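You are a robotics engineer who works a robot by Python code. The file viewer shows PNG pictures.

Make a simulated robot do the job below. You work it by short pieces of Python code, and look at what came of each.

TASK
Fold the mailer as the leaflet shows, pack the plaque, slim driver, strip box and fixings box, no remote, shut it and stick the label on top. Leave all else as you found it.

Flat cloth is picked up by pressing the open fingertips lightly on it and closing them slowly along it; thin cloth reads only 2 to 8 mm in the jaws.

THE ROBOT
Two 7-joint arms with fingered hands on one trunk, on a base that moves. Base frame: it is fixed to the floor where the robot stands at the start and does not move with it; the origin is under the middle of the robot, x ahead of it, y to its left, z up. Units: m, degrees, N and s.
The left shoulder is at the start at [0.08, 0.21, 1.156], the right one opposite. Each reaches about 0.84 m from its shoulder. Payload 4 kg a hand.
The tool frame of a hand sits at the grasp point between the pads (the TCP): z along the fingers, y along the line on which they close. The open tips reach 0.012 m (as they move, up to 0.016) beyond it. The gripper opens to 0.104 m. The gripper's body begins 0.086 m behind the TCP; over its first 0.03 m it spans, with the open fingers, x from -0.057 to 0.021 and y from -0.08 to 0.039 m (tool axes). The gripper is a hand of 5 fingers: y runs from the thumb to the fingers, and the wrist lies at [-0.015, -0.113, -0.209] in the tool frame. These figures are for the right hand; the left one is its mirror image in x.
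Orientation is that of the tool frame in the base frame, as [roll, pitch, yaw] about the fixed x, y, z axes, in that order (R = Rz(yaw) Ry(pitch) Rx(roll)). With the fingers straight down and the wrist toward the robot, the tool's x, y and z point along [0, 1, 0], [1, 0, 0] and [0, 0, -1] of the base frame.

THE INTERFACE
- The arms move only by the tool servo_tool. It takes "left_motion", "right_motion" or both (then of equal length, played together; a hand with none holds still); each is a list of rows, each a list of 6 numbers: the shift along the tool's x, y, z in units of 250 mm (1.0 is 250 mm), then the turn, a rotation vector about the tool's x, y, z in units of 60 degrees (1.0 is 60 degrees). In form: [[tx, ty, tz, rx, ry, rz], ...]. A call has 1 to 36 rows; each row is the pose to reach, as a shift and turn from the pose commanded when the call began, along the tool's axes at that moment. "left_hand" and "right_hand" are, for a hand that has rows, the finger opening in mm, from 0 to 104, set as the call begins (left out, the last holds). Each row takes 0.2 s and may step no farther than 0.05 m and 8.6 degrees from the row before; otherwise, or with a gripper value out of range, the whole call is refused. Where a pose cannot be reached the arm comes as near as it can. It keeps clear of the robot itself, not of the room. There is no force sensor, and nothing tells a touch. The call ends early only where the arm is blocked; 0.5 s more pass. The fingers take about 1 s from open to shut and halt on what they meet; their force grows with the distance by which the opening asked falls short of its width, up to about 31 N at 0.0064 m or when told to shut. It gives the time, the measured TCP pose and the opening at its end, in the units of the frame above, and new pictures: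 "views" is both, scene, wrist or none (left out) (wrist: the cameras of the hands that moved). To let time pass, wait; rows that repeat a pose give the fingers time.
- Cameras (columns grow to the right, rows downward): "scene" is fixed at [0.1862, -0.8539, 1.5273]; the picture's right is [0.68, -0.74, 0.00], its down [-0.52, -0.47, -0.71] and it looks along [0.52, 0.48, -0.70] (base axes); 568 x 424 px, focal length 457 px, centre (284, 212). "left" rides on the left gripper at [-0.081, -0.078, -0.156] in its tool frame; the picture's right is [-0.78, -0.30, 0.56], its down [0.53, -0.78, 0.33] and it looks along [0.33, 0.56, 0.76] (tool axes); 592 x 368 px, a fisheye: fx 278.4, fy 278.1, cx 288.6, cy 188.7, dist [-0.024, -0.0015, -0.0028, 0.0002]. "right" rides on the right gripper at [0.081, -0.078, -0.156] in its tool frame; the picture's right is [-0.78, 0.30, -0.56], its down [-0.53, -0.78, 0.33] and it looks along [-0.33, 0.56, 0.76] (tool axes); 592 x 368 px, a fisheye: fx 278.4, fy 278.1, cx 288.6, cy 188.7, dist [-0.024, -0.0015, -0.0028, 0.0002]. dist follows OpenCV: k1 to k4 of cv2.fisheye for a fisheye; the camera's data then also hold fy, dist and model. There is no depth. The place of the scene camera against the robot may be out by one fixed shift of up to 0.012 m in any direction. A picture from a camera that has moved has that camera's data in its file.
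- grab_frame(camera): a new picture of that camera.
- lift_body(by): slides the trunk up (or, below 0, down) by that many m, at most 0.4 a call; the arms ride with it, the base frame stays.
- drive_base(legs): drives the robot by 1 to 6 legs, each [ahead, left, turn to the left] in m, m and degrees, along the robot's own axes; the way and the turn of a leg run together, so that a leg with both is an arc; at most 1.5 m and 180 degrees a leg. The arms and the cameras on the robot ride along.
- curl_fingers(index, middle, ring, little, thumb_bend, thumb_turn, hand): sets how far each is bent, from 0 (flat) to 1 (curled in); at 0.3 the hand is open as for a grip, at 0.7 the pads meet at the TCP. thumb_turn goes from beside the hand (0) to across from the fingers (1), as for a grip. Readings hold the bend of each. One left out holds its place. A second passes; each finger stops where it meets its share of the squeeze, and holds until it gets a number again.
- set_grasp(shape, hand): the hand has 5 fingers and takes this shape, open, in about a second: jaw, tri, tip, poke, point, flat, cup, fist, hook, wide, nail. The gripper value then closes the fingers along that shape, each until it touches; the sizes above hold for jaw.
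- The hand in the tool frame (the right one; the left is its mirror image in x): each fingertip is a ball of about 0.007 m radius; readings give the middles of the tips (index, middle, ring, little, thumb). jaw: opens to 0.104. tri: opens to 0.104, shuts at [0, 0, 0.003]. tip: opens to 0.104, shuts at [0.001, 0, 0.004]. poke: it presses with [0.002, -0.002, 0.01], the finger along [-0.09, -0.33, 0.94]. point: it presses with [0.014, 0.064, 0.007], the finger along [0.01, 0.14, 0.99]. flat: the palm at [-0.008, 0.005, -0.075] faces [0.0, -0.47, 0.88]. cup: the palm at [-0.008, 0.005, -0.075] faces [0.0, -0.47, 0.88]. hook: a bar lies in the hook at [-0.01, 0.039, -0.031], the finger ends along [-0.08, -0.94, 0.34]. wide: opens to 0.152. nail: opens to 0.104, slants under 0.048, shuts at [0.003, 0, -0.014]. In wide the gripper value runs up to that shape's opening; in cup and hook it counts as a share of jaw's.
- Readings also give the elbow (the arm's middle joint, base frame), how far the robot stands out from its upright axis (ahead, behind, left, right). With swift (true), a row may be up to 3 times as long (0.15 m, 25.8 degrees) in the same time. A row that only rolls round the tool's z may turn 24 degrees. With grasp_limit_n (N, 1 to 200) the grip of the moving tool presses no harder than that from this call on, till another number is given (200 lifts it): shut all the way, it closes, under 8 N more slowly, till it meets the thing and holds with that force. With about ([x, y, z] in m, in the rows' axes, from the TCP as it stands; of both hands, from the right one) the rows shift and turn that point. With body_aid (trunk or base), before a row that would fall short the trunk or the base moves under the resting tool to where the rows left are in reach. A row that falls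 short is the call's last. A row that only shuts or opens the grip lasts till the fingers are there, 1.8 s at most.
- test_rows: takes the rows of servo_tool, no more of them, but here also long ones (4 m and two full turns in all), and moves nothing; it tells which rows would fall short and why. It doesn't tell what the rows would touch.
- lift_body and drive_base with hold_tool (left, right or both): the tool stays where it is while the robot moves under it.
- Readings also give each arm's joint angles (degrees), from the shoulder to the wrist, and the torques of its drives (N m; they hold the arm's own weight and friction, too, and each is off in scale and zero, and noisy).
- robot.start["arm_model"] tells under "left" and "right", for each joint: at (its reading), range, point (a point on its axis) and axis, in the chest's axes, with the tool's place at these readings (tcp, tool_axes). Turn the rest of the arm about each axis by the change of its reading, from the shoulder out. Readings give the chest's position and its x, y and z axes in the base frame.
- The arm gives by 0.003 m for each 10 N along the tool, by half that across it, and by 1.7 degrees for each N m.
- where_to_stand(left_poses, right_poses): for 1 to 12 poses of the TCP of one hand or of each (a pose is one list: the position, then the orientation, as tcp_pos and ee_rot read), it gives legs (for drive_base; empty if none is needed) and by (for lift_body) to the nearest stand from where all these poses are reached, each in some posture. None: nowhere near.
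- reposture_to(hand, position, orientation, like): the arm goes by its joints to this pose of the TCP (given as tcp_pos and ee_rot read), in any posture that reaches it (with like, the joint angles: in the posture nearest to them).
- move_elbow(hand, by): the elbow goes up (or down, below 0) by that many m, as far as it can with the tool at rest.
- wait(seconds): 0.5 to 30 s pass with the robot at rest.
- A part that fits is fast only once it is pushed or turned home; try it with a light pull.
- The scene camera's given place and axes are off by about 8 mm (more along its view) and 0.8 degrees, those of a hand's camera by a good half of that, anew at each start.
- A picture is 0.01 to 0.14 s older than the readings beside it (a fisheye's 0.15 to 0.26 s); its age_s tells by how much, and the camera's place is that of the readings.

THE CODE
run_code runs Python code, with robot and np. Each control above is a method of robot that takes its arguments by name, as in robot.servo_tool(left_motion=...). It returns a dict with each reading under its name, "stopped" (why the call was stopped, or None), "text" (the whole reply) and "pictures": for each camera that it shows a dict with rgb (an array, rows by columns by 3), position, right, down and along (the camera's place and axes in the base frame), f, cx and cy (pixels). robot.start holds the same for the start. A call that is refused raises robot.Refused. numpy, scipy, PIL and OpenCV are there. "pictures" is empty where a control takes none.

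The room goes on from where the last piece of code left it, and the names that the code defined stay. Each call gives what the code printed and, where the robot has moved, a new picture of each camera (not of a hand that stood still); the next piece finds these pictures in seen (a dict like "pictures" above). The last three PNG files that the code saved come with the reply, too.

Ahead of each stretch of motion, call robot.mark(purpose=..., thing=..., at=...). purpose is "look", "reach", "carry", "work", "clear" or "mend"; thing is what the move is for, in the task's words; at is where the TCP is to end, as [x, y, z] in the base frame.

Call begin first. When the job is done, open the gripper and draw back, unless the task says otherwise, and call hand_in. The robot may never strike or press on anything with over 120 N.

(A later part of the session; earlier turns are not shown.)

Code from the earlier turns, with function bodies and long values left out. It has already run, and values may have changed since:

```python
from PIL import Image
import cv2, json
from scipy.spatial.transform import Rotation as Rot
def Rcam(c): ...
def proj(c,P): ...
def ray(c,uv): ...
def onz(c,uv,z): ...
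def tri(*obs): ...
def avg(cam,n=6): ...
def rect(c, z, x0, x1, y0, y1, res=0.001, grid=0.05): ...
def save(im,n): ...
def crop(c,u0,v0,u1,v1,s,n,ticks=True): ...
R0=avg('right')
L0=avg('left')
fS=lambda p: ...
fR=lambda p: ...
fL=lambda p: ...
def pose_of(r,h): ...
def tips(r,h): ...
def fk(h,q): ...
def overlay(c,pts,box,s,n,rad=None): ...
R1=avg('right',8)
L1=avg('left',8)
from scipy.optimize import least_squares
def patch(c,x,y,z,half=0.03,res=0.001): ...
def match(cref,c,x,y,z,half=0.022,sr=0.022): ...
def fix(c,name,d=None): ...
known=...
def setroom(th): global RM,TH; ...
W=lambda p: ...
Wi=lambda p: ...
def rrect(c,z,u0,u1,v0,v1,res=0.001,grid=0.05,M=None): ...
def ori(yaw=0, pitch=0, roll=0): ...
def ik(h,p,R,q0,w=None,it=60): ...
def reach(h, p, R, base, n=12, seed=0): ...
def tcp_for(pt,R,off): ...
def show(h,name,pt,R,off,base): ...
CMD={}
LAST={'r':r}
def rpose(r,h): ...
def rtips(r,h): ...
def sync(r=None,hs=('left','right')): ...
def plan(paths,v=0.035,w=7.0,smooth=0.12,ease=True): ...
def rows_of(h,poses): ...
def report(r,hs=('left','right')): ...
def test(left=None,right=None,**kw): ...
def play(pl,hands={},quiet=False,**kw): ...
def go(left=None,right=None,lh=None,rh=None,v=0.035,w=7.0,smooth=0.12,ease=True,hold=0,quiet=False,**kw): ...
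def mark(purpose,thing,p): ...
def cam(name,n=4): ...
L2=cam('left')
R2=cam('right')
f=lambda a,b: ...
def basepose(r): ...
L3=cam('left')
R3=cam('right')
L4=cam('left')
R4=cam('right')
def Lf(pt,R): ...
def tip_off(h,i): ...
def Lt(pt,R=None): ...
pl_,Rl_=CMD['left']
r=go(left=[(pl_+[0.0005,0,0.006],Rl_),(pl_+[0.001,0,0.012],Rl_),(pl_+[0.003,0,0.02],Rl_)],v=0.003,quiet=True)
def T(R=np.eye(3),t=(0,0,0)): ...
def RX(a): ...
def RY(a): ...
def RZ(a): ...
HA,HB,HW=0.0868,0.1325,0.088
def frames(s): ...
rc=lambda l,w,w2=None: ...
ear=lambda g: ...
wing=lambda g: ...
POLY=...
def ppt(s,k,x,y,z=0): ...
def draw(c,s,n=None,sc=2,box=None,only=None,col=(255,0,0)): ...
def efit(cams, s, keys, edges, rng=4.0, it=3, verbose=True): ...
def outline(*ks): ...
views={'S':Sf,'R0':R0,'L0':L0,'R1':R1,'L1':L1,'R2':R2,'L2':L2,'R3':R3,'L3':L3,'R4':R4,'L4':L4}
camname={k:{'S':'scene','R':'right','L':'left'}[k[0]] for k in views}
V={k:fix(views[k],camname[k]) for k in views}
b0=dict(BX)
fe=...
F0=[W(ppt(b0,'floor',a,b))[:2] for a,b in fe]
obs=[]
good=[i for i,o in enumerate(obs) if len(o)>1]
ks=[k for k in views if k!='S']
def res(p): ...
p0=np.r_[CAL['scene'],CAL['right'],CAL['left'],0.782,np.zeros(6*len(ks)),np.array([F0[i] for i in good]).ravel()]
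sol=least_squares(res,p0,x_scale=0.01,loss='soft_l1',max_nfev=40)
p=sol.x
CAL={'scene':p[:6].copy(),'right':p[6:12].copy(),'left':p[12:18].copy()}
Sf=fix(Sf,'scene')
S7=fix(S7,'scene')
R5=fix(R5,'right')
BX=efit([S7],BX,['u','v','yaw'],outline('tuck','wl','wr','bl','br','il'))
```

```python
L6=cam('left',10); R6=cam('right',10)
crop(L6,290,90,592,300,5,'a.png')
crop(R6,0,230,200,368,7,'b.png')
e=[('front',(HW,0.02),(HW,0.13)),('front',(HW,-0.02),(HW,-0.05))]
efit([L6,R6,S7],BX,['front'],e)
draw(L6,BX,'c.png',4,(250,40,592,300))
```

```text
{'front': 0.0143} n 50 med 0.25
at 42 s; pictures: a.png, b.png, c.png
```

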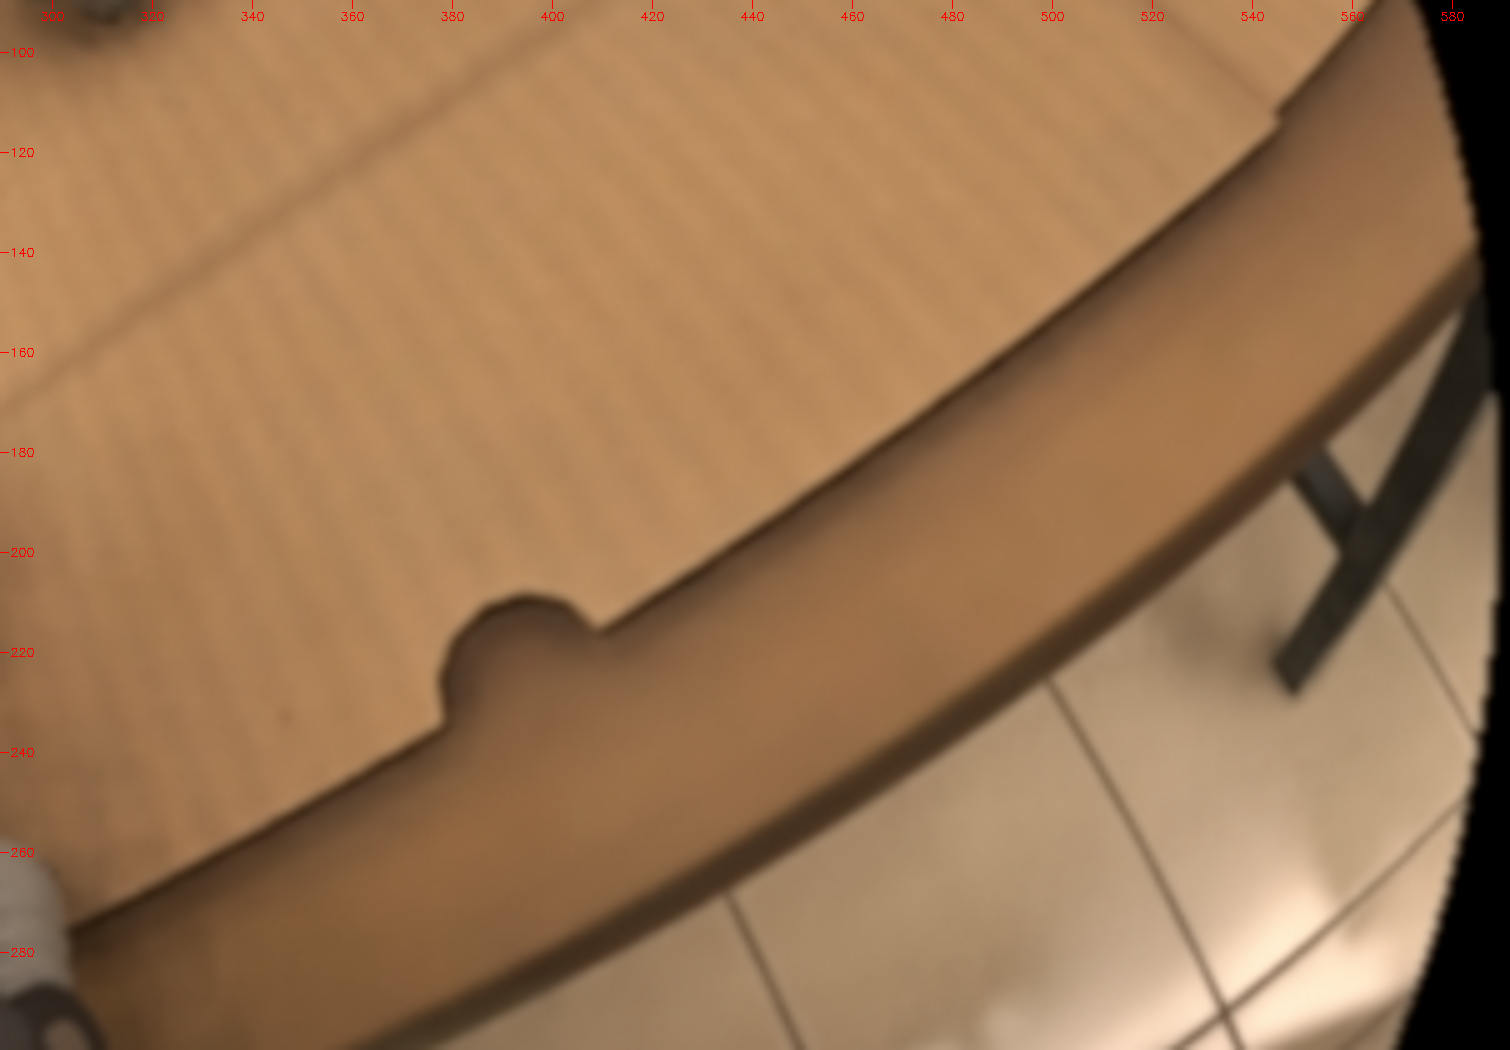

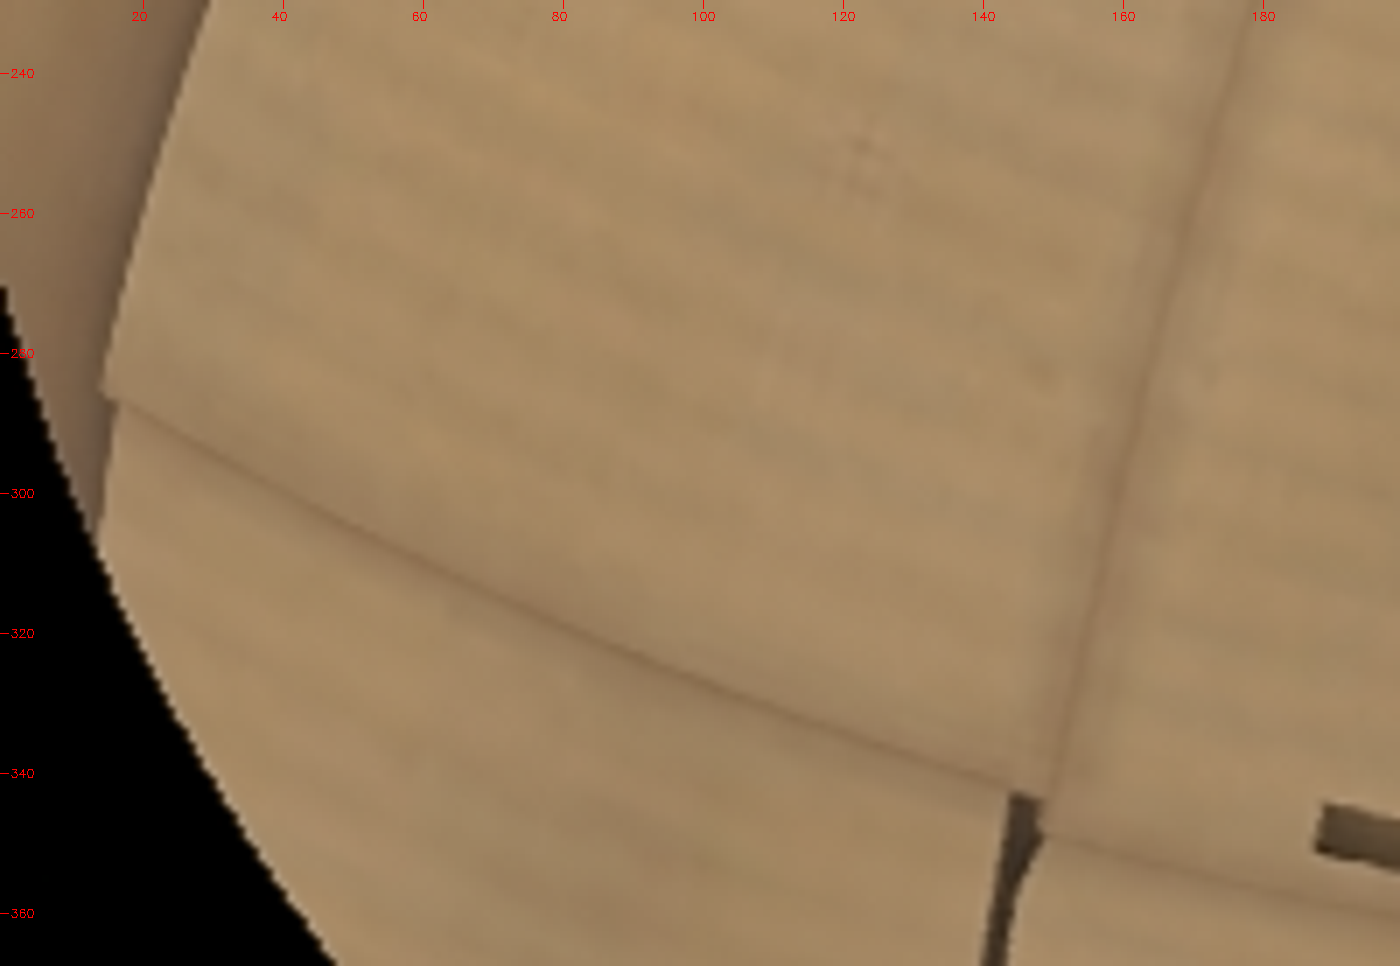

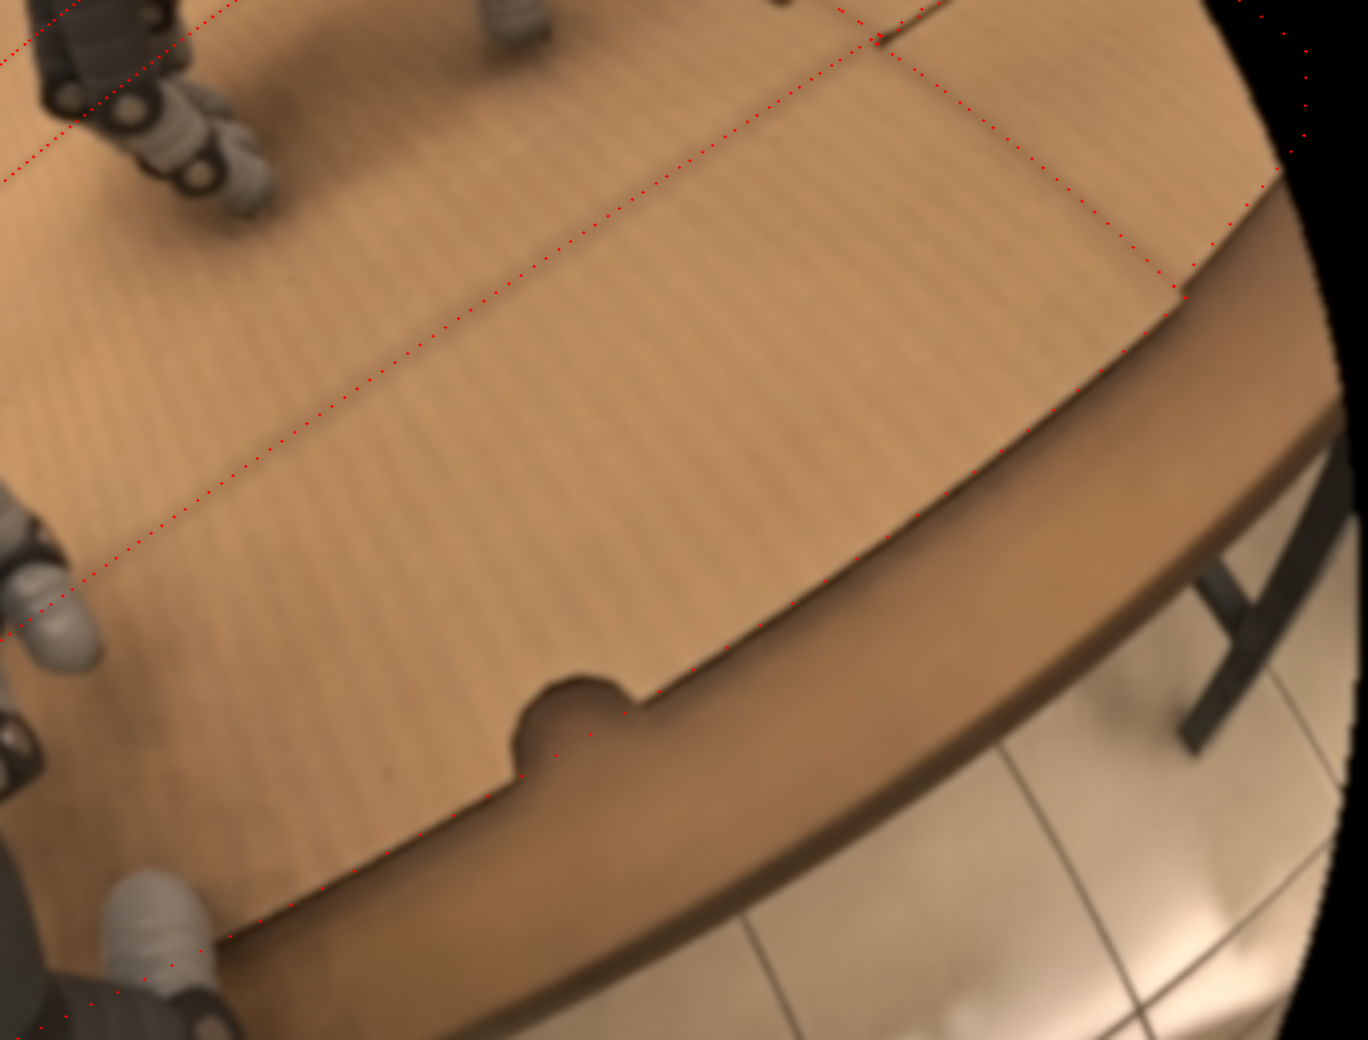

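```python
TN=np.array([-0.002,-0.028,-0.0152])
mark('work','mailer front wall',Lt((0.566,-0.266,0.7862))[0])
r=go(left=[Lt((0.557,-0.266,0.797)),Lt((0.556,-0.266,0.7862)),Lt((0.566,-0.266,0.7862))],v=[0.01,0.006,0.003],smooth=0.05,quiet=True); report(r); print(rtips(r,'left')[[0,4]],r['left_fingertips'][4])
R5=cam('right',8); crop(R5,90,0,250,120,8,'a.png'); L5=cam('left',8); crop(L5,250,180,450,330,6,'b.png')
efit([cam('scene')],BX,['u','v','yaw'],outline('tuck','wl','wr','bl','br','il'));
```

```text
t 44.2 stopped: None
  left tcp [ 0.5941 -0.2661  0.7757] err mm [-1.4 -2.1  1.7] rot [-0.1  0.1 -0. ] w 0.0408 elb [0.33 0.01 1.06] q [-83.1, 14.1, 20.9, 56.0, -51.8, -57.4, 85.9] tq [3.13, 5.19, -0.02, 2.86, -1.55, 0.12, 0.01]
  right tcp [ 0.7248 -0.3725  0.7953] err mm [1.4 1.8 5.3] rot [-0.2 -0.3  0.1] w 0.0647 elb [ 0.43 -0.49  1.1 ] q [48.7, 35.2, -66.4, 47.0, 75.5, -66.3, -97.8] tq [1.01, 6.95, 0.49, 2.26, -0.19, -0.15, -0.03]
[[ 0.6188 -0.2667  0.7925]
 [ 0.5637 -0.2666  0.7877]] [-0.0006, -0.029, -0.0151]
{'u': 0.7466, 'v': -0.3333, 'yaw': -0.4504} n 330 med 0.25
at 44 s; pictures: scene, left, a.png, b.png
```

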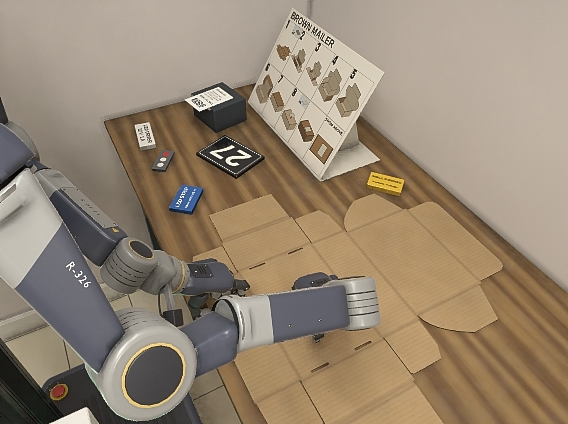

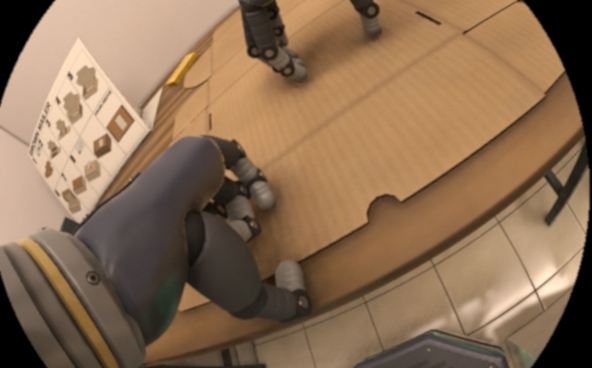

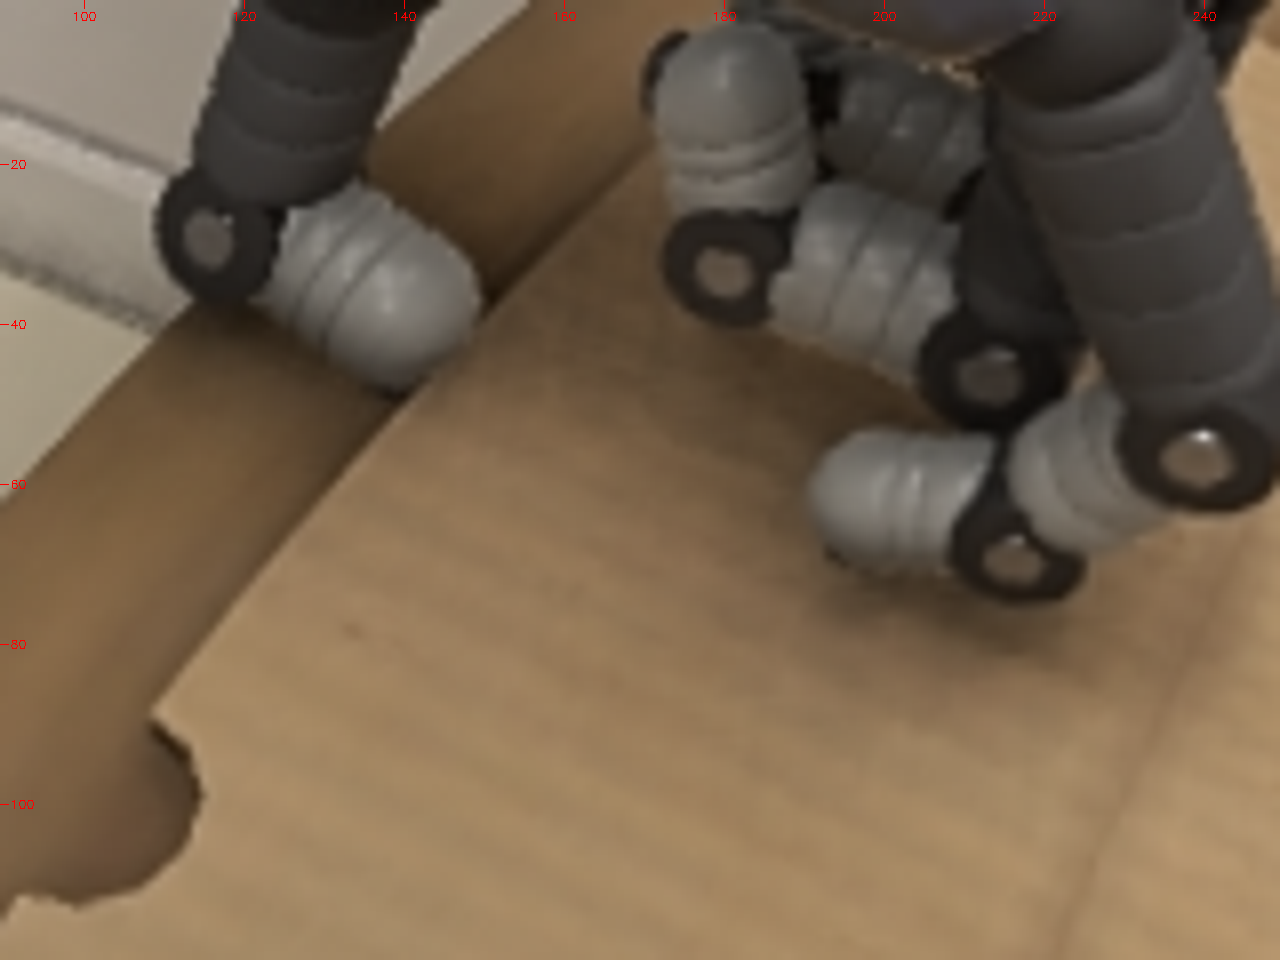

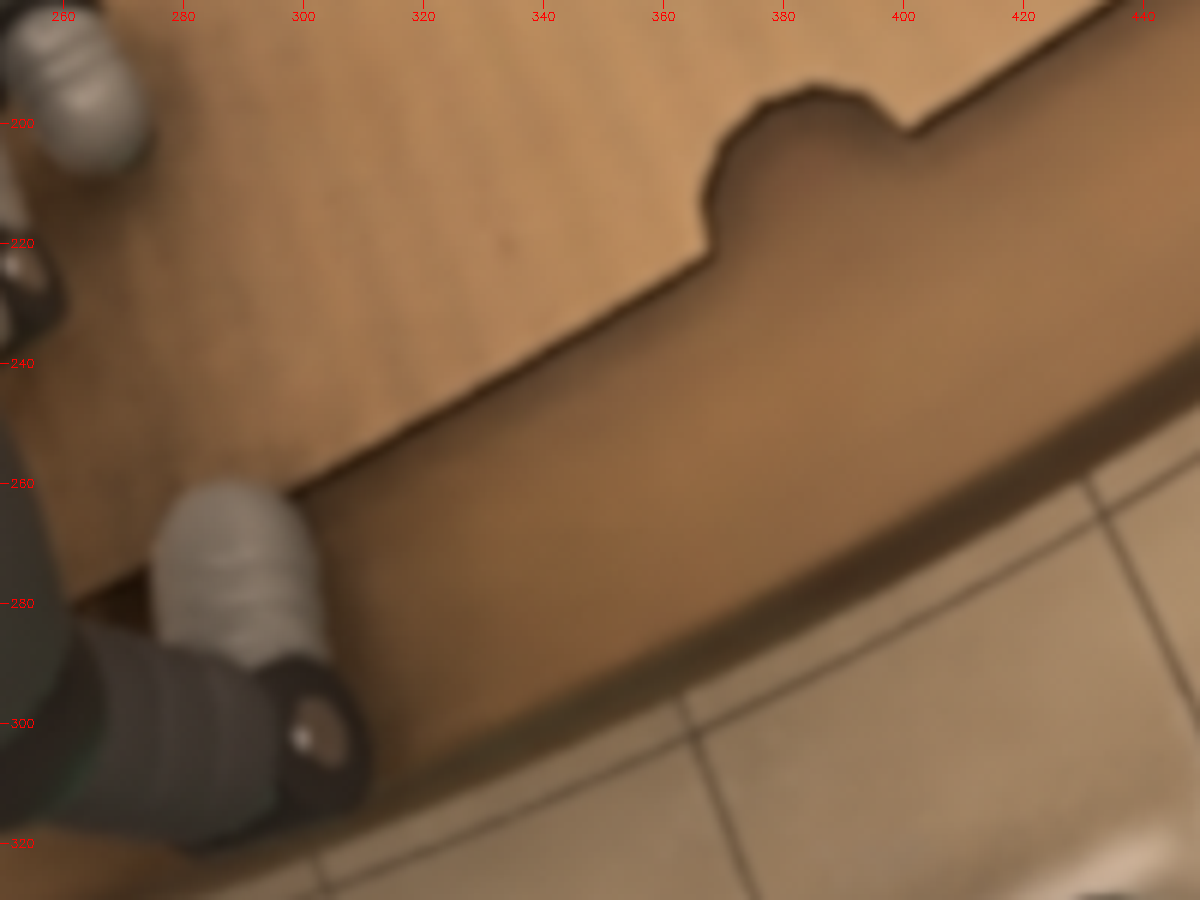

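```python
mark('work','mailer front wall',Lt((0.566,-0.266,0.798),ori(0,20))[0])
r=go(left=[Lt((0.566,-0.266,0.798),ori(0,20))],v=0.003,w=3,quiet=True); report(r); print(rtips(r,'left')[[0,4]],r['left_fingertips'][4])
R5=cam('right',8); crop(R5,90,0,250,120,8,'a.png'); L5=cam('left',8); crop(L5,250,180,450,330,6,'b.png')
BX=efit([cam('scene')],BX,['u','v','yaw'],outline('tuck','wl','wr','bl','br','il'));
```

```text
t 46.1 stopped: None
  left tcp [ 0.5983 -0.2649  0.7931] err mm [ 0.8 -0.9 -0.2] rot [-0.1  0.2  0.1] w 0.0409 elb [0.33 0.02 1.06] q [-86.4, 12.5, 16.0, 53.5, -67.7, -62.3, 102.6] tq [-0.03, 5.46, -1.21, 4.05, -1.33, -0.28, 0.0]
  right tcp [ 0.7256 -0.3729  0.7952] err mm [2.2 1.4 5.2] rot [-0.1 -0.3  0.1] w 0.0661 elb [ 0.43 -0.49  1.1 ] q [48.9, 35.1, -66.4, 47.2, 75.4, -66.4, -97.8] tq [0.7, 6.78, 0.38, 2.4, -0.31, -0.12, 0.01]
[[ 0.6183 -0.2655  0.8154]
 [ 0.5669 -0.2673  0.7977]] [-0.0024, -0.028, -0.015]
{'u': 0.7495, 'v': -0.3349, 'yaw': -1.319} n 330 med 0.25
at 46 s; pictures: scene, left, a.png, b.png
```

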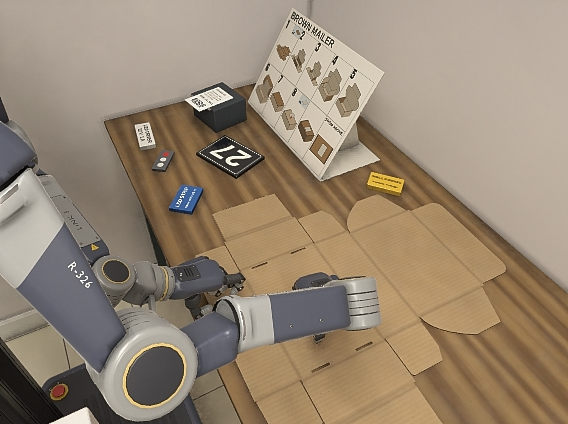

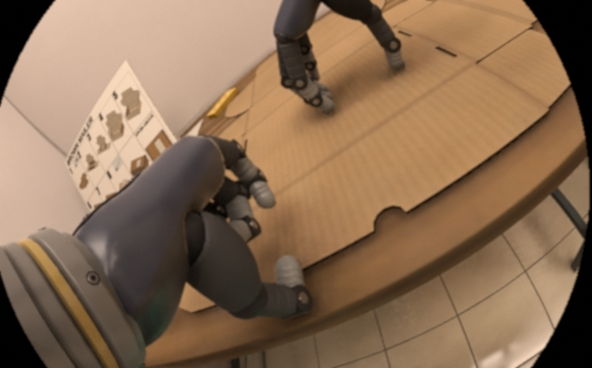

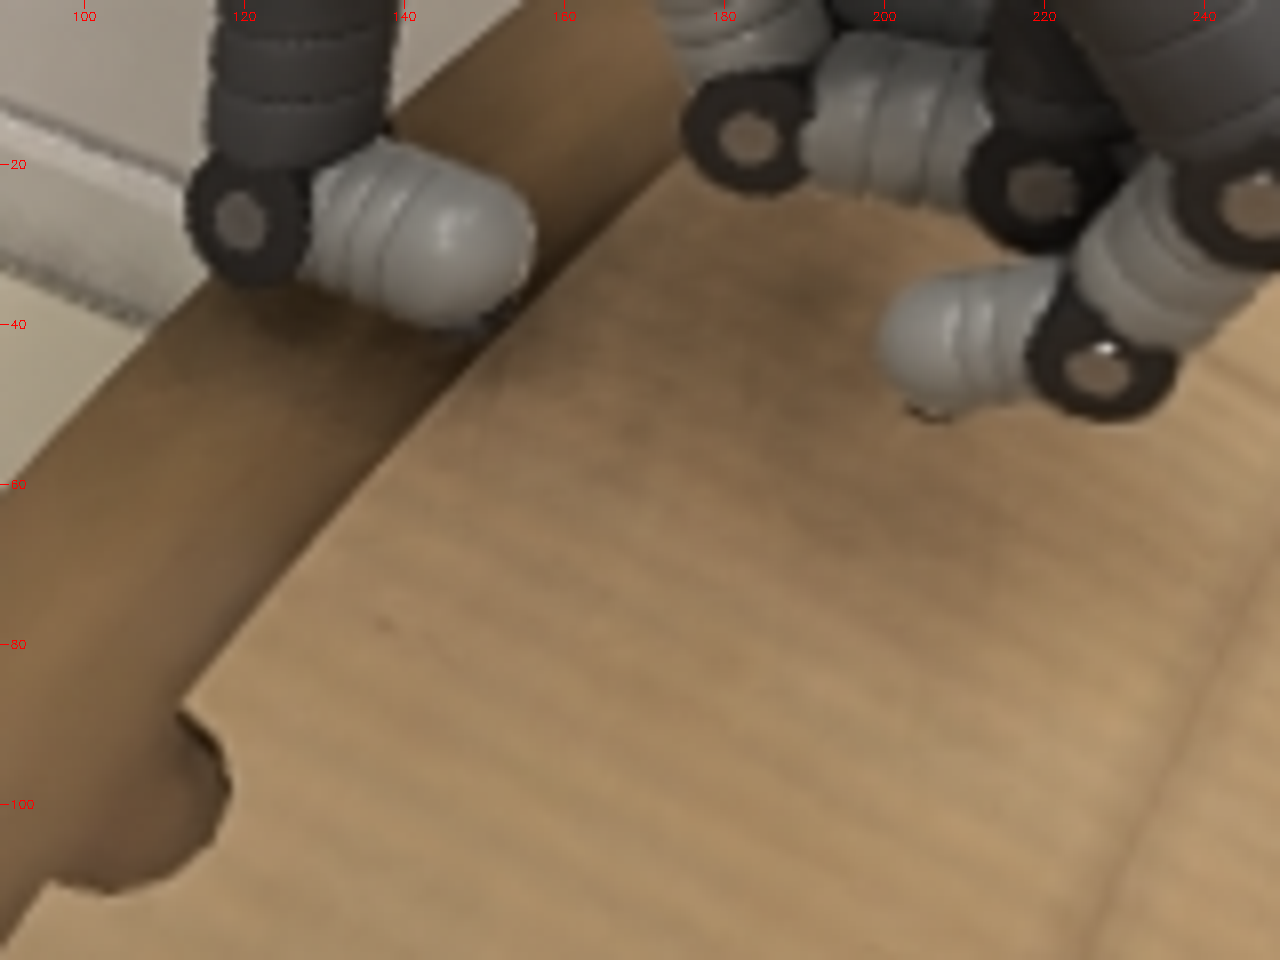

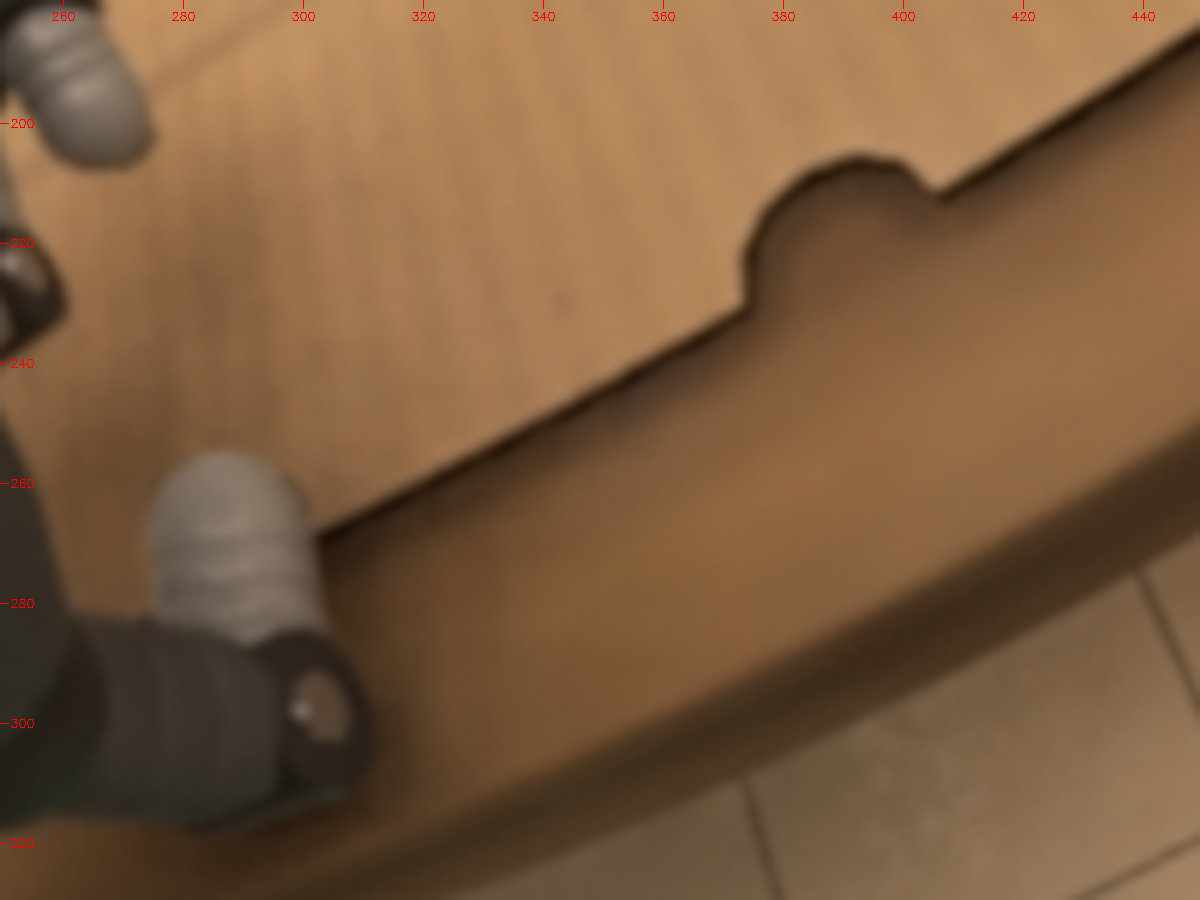

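```python
IN=np.array([-0.0007,0.0263,-0.0142]); RM_=np.array([-0.011,0.042,0.004])
RL=ori(0,-7); RR=ori(0,-8)
Li=lambda pt,R=RL:(tcp_for(pt,R,IN),R); Rm=lambda pt,R=RR:(tcp_for(pt,R,RM_),R)
el=ppt(BX,'floor',0.0825,0.27); er=ppt(BX,'floor',0.0825,-0.27); print(el,er)
pr,Rr=CMD['right']; pl_,Rl_=CMD['left']
lp=[(pl_+[0,0.01,0.03],Rl_),Li((el[0]+0.016,el[1],0.82)),Li((el[0]+0.016,el[1],0.7855))]
rp=[(pr+[0,-0.01,0.04],Rr),Rm((er[0]+0.016,er[1],0.82)),Rm((er[0]+0.016,er[1],0.7865))]
test(left=lp,right=rp)
mark('reach','mailer',rp[-1][0])
r=go(left=lp,right=rp,rh=70,v=[0.03,0.04,0.012]); print(rtips(r,'left')[[0,4]],rtips(r,'right'))
```

```text
[ 0.8382 -0.0669  0.782 ] [ 0.8258 -0.6068  0.782 ]
15 rows: every row is in reach
left fingertips at the last pose, as now bent (base frame): [[0.786, -0.343, 0.785], [0.764, -0.325, 0.822], [0.768, -0.309, 0.83], [0.771, -0.299, 0.837], [0.735, -0.326, 0.793]]
right fingertips at the last pose, as now bent (base frame): [[0.602, -0.833, 0.787], [0.598, -0.849, 0.788], [0.594, -0.865, 0.791], [0.591, -0.88, 0.804], [0.524, -0.813, 0.799]]
t 49.9 stopped: None
  left tcp [ 0.8278 -0.0671  0.7758] err mm [ 1.4 -0.9  1.2] rot [-0.  -0.3 -0. ] w 0.0408 elb [ 0.45 -0.02  1.09] q [-31.7, 33.1, 37.3, 38.7, -26.7, -37.3, 10.4] tq [0.19, 8.44, -1.41, 3.02, -0.24, 0.4, -0.02]
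  right tcp [ 0.8017 -0.5961  0.7967] err mm [ 0.9 -0.3  0.4] rot [-0.1 -0.3  0. ] w 0.069 elb [ 0.45 -0.52  1.13] q [50.8, 43.2, -55.0, 32.2, 54.4, -39.5, -32.0] tq [0.19, 12.2, 1.57, 3.91, 0.17, 0.45, -0.04]
[[ 0.8563 -0.0694  0.7866]
 [ 0.8014 -0.0688  0.7932]] [[ 0.8438 -0.59    0.7867]
 [ 0.8429 -0.6071  0.7883]
 [ 0.8447 -0.6242  0.7908]
 [ 0.8461 -0.6381  0.8041]
 [ 0.7588 -0.5967  0.7993]]
at 50 s; pictures: scene, right, left
```

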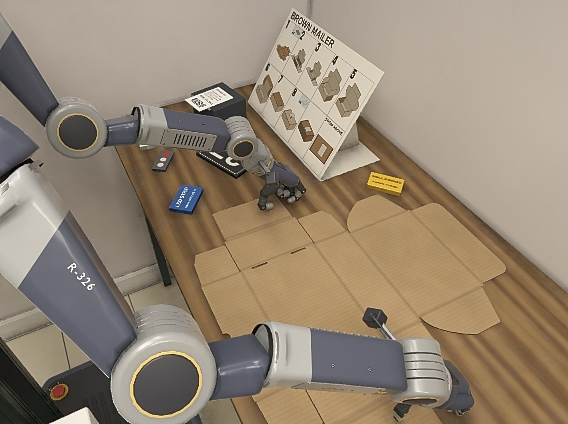

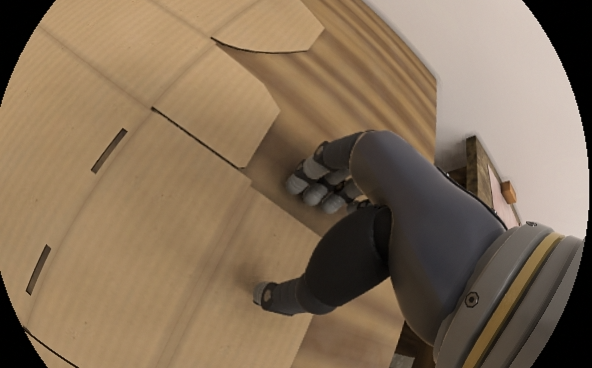

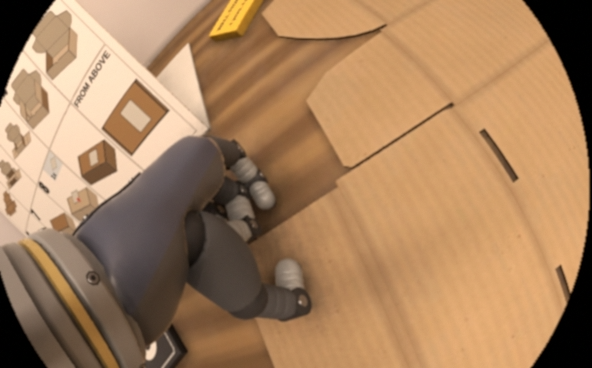

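```python
Lleaf=cam('left',10)
lp=[Li((0.848,el[1],0.7848)),Li((0.770,el[1]+0.002,0.7848))]; rp=[Rm((0.836,er[1],0.7848)),Rm((0.770,er[1]+0.002,0.7848))]
mark('work','mailer',rp[-1][0])
r=go(left=lp,right=rp,v=[0.006,0.012],smooth=0.03); print(rtips(r,'left')[[0,4]],rtips(r,'right')[:2])
S7=cam('scene'); b=dict(BX); b.update(u=0.683,v=-0.334,yaw=0)
BX=efit([S7],b,['u','v','yaw'],outline('tuck','wl','wr','bl','br'),rng=6); draw(S7,BX,'a.png',3,(140,170,520,424))
crop(Lleaf,0,0,200,260,5,'b.png')
```

```text
t 52.2 stopped: None
  left tcp [ 0.7448 -0.064   0.776 ] err mm [2.6 0.2 2.1] rot [-0.  -0.8 -0.1] w 0.0405 elb [0.37 0.01 1.06] q [-46.4, 14.9, 36.9, 61.7, -18.3, -44.1, 17.2] tq [0.31, 4.2, -1.14, 2.0, 0.02, -0.3, -0.15]
  right tcp [ 0.7304 -0.5937  0.7961] err mm [1.4 0.1 1.5] rot [-0.2 -0.6  0.1] w 0.0688 elb [ 0.37 -0.5   1.09] q [70.9, 32.0, -61.2, 53.2, 44.6, -45.6, -31.1] tq [0.5, 8.29, 1.24, 4.03, -0.02, -0.06, 0.05]
[[ 0.7733 -0.0649  0.7874]
 [ 0.7181 -0.0657  0.7932]] [[ 0.7708 -0.5881  0.7867]
 [ 0.7715 -0.6047  0.7871]]
{'u': 0.6888, 'v': -0.3357, 'yaw': 0.0546} n 258 med 0.33
at 52 s; pictures: scene, right, left, a.png, b.png
```

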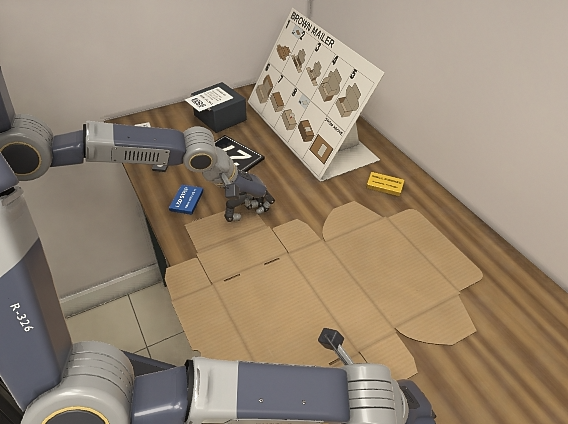

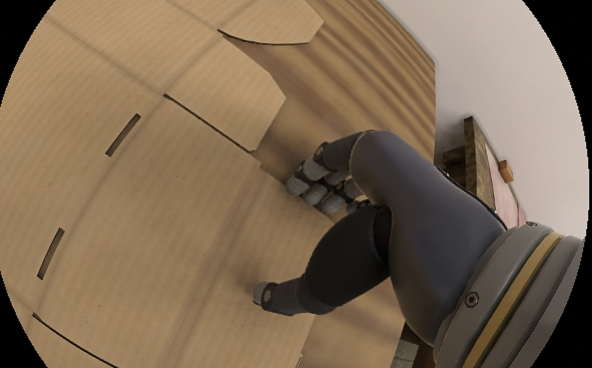

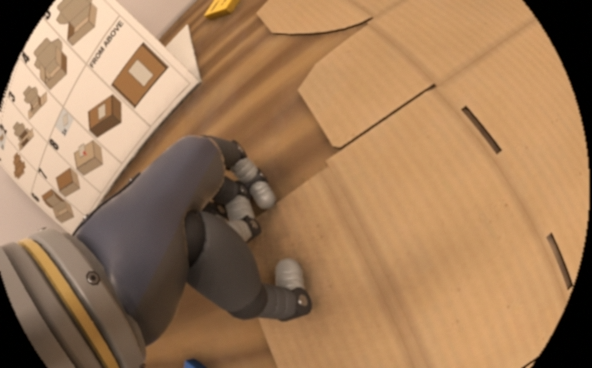

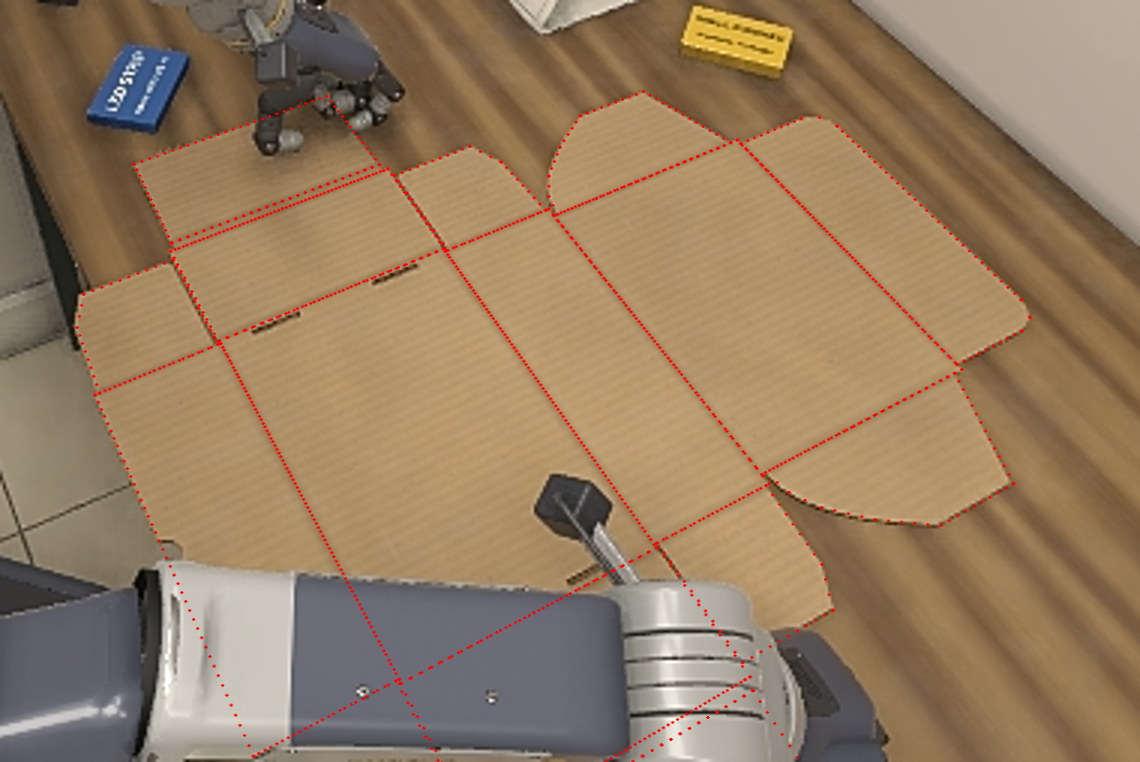

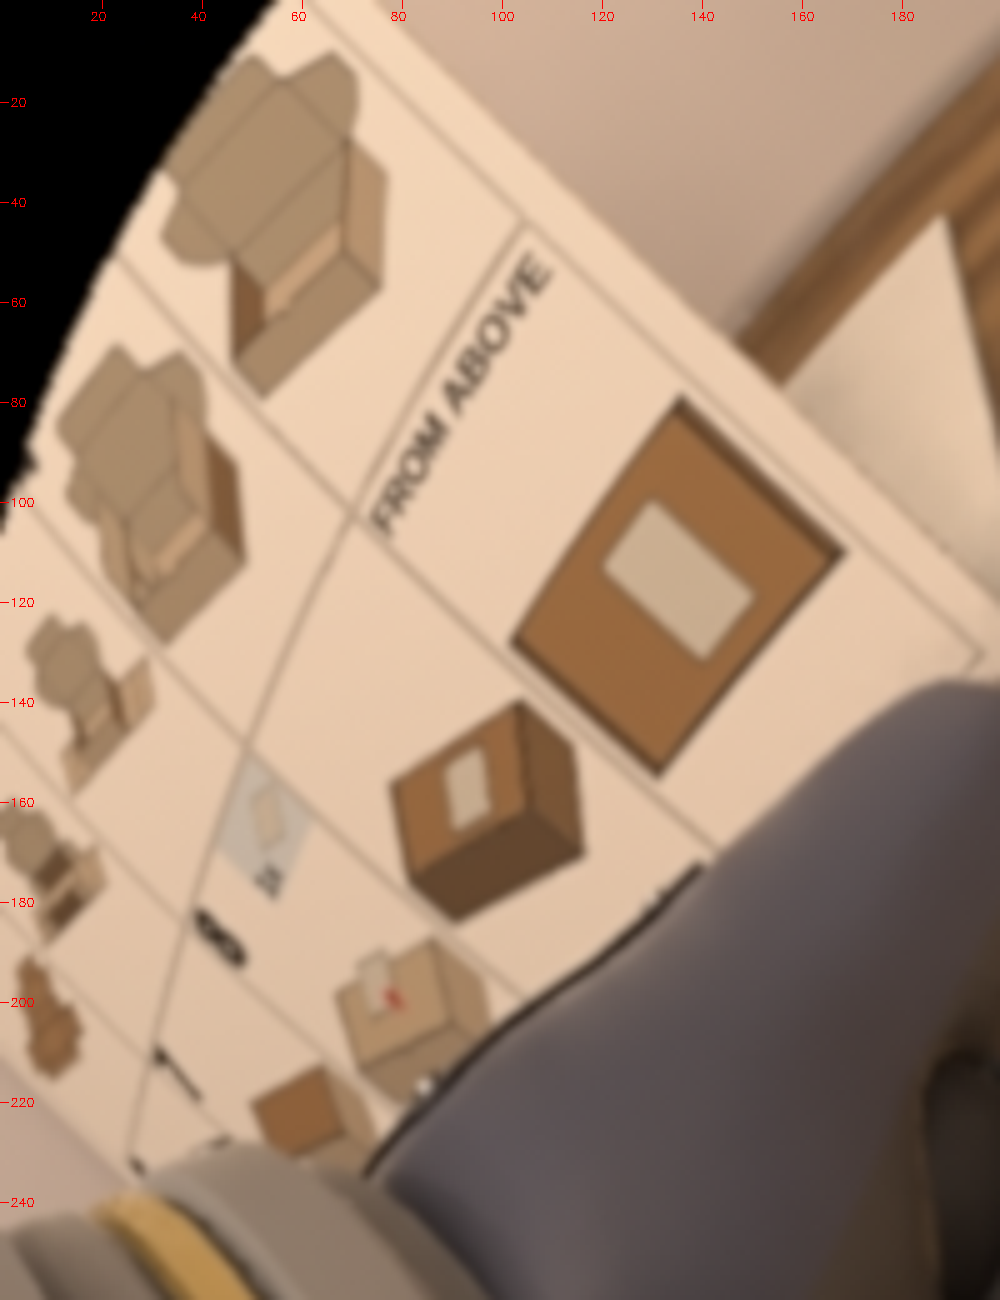

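```python
FT=np.array([0.0117,0.1053,-0.0189]); TJ=np.array([0,-0.059,0.002])
for nm,off,R in [('flat-30',FT,ori(-30)),('flat-45',FT,ori(-45)),('thumb40',TJ,ori(0,40)),('thumb40-20',TJ,ori(-20,40)),('nail30',TN,ori(0,30))]:
    print(nm)
    test(left=[(tcp_for((0.56,-0.2,0.86),R,off),R),(tcp_for((0.49,-0.26,0.80),R,off),R),(tcp_for((0.50,-0.26,0.76),R,off),R),(tcp_for((0.62,-0.26,0.85),R,off),R)])
```

```text
flat-30
18 rows: every row is in reach
left fingertips at the last pose, as now bent (base frame): [[0.44, -0.398, 0.845], [0.428, -0.368, 0.878], [0.438, -0.355, 0.886], [0.445, -0.347, 0.893], [0.404, -0.356, 0.845]]
flat-45
18 rows: every row is in reach
left fingertips at the last pose, as now bent (base frame): [[0.456, -0.384, 0.845], [0.451, -0.352, 0.878], [0.464, -0.342, 0.886], [0.474, -0.336, 0.893], [0.432, -0.334, 0.846]]
thumb40
16 rows: every row is in reach
left fingertips at the last pose, as now bent (base frame): [[0.553, -0.468, 0.917], [0.514, -0.444, 0.923], [0.512, -0.426, 0.927], [0.511, -0.414, 0.931], [0.513, -0.454, 0.883]]
thumb40-20
17 rows: every row is in reach
left fingertips at the last pose, as now bent (base frame): [[0.544, -0.484, 0.917], [0.515, -0.448, 0.923], [0.519, -0.431, 0.927], [0.522, -0.419, 0.931], [0.511, -0.458, 0.883]]
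nail30
16 rows: every row is in reach
left fingertips at the last pose, as now bent (base frame): [[0.547, -0.464, 0.876], [0.509, -0.44, 0.889], [0.508, -0.423, 0.895], [0.508, -0.411, 0.9], [0.502, -0.448, 0.849]]
at 52 s; pictures: scene
```

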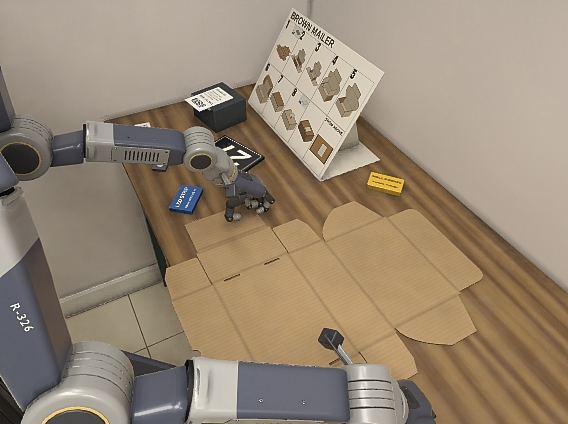

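```python
Rl=ori(-30); RH=ori(80)
pl_,_=CMD['left']; pr,_=CMD['right']
mark('work','mailer',pr+[-0.008,0,0])
r=go(left=[(pl_+[-0.008,0,0],RL)],right=[(pr+[-0.008,0,0],RR)],v=0.008,quiet=True)
pl_,_=CMD['left']; pr,_=CMD['right']
hold=np.array([0.668,-0.375,0.791])
mark('reach','mailer front wall',Lf((0.485,-0.27,0.755),Rl)[0])
r=go(left=[(pl_+[0.002,0,0.04],RL),Lf((0.60,-0.2,0.85),Rl),Lf((0.50,-0.255,0.83),Rl)],right=[(pr+[0.002,0,0.04],RR),(hold+[0,0,0.03],RH),(hold,RH)],v=[0.025,0.04,0.03],quiet=True)
r=robot.set_grasp(shape='flat',hand='left'); LAST['r']=r; report(r)
S7=cam('scene'); b=dict(BX); b.update(u=0.681)
BX=efit([S7],b,['u','v','yaw'],outline('tuck','wl','wr','bl','br','il'),rng=4)
r=go(left=[Lf((0.485,-0.27,0.80),Rl),Lf((0.485,-0.27,0.755),Rl)],v=0.025); print(rtips(r,'left'))
R5=cam('right'); draw(R5,BX,'a.png',2)
```

```text
t 58.1 stopped: None
  left tcp [ 0.4045 -0.2131  0.8106] err mm [ 1.5 -0.6 -0.5] rot [-0.  -0.1  0.2] w 0.0961 elb [0.31 0.15 1.07] q [-75.0, -14.2, -15.4, 90.4, -40.5, -61.8, 73.9] tq [0.37, 1.46, -0.52, 4.37, -1.08, 0.22, -0.02]
  right tcp [ 0.6671 -0.3735  0.7953] err mm [-0.9  1.5  4.3] rot [ 0.3 -0.2  0.4] w 0.0685 elb [ 0.37 -0.49  1.08] q [66.8, 27.4, -75.4, 60.9, 67.8, -70.2, -96.8] tq [0.38, 6.32, 1.33, 3.54, 0.08, 0.47, -0.04]
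{'u': 0.6808, 'v': -0.3353, 'yaw': 0.2836} n 330 med 0.25
t 59.5 stopped: None
  left tcp [ 0.3889 -0.2268  0.7358] err mm [ 1.   0.7 -0.3] rot [-0.1 -0.2  0.2] w 0.0961 elb [0.32 0.12 1.06] q [-75.3, -7.0, -19.9, 70.1, -45.1, -54.9, 88.4] tq [0.02, 2.46, -0.69, 4.14, -1.0, 0.01, -0.01]
  right tcp [ 0.6665 -0.3738  0.7947] err mm [-1.5  1.2  3.7] rot [ 0.4 -0.5  0.5] w 0.0688 elb [ 0.37 -0.49  1.08] q [66.8, 27.4, -75.3, 60.8, 67.9, -70.3, -97.0] tq [-0.06, 5.76, 1.12, 3.49, 0.21, 0.53, -0.03]
[[ 0.466  -0.2841  0.7616]
 [ 0.4872 -0.27    0.7554]
 [ 0.4893 -0.2471  0.7602]
 [ 0.482  -0.2172  0.7725]
 [ 0.4168 -0.2899  0.7831]]
at 60 s; pictures: scene, right, left, a.png
```

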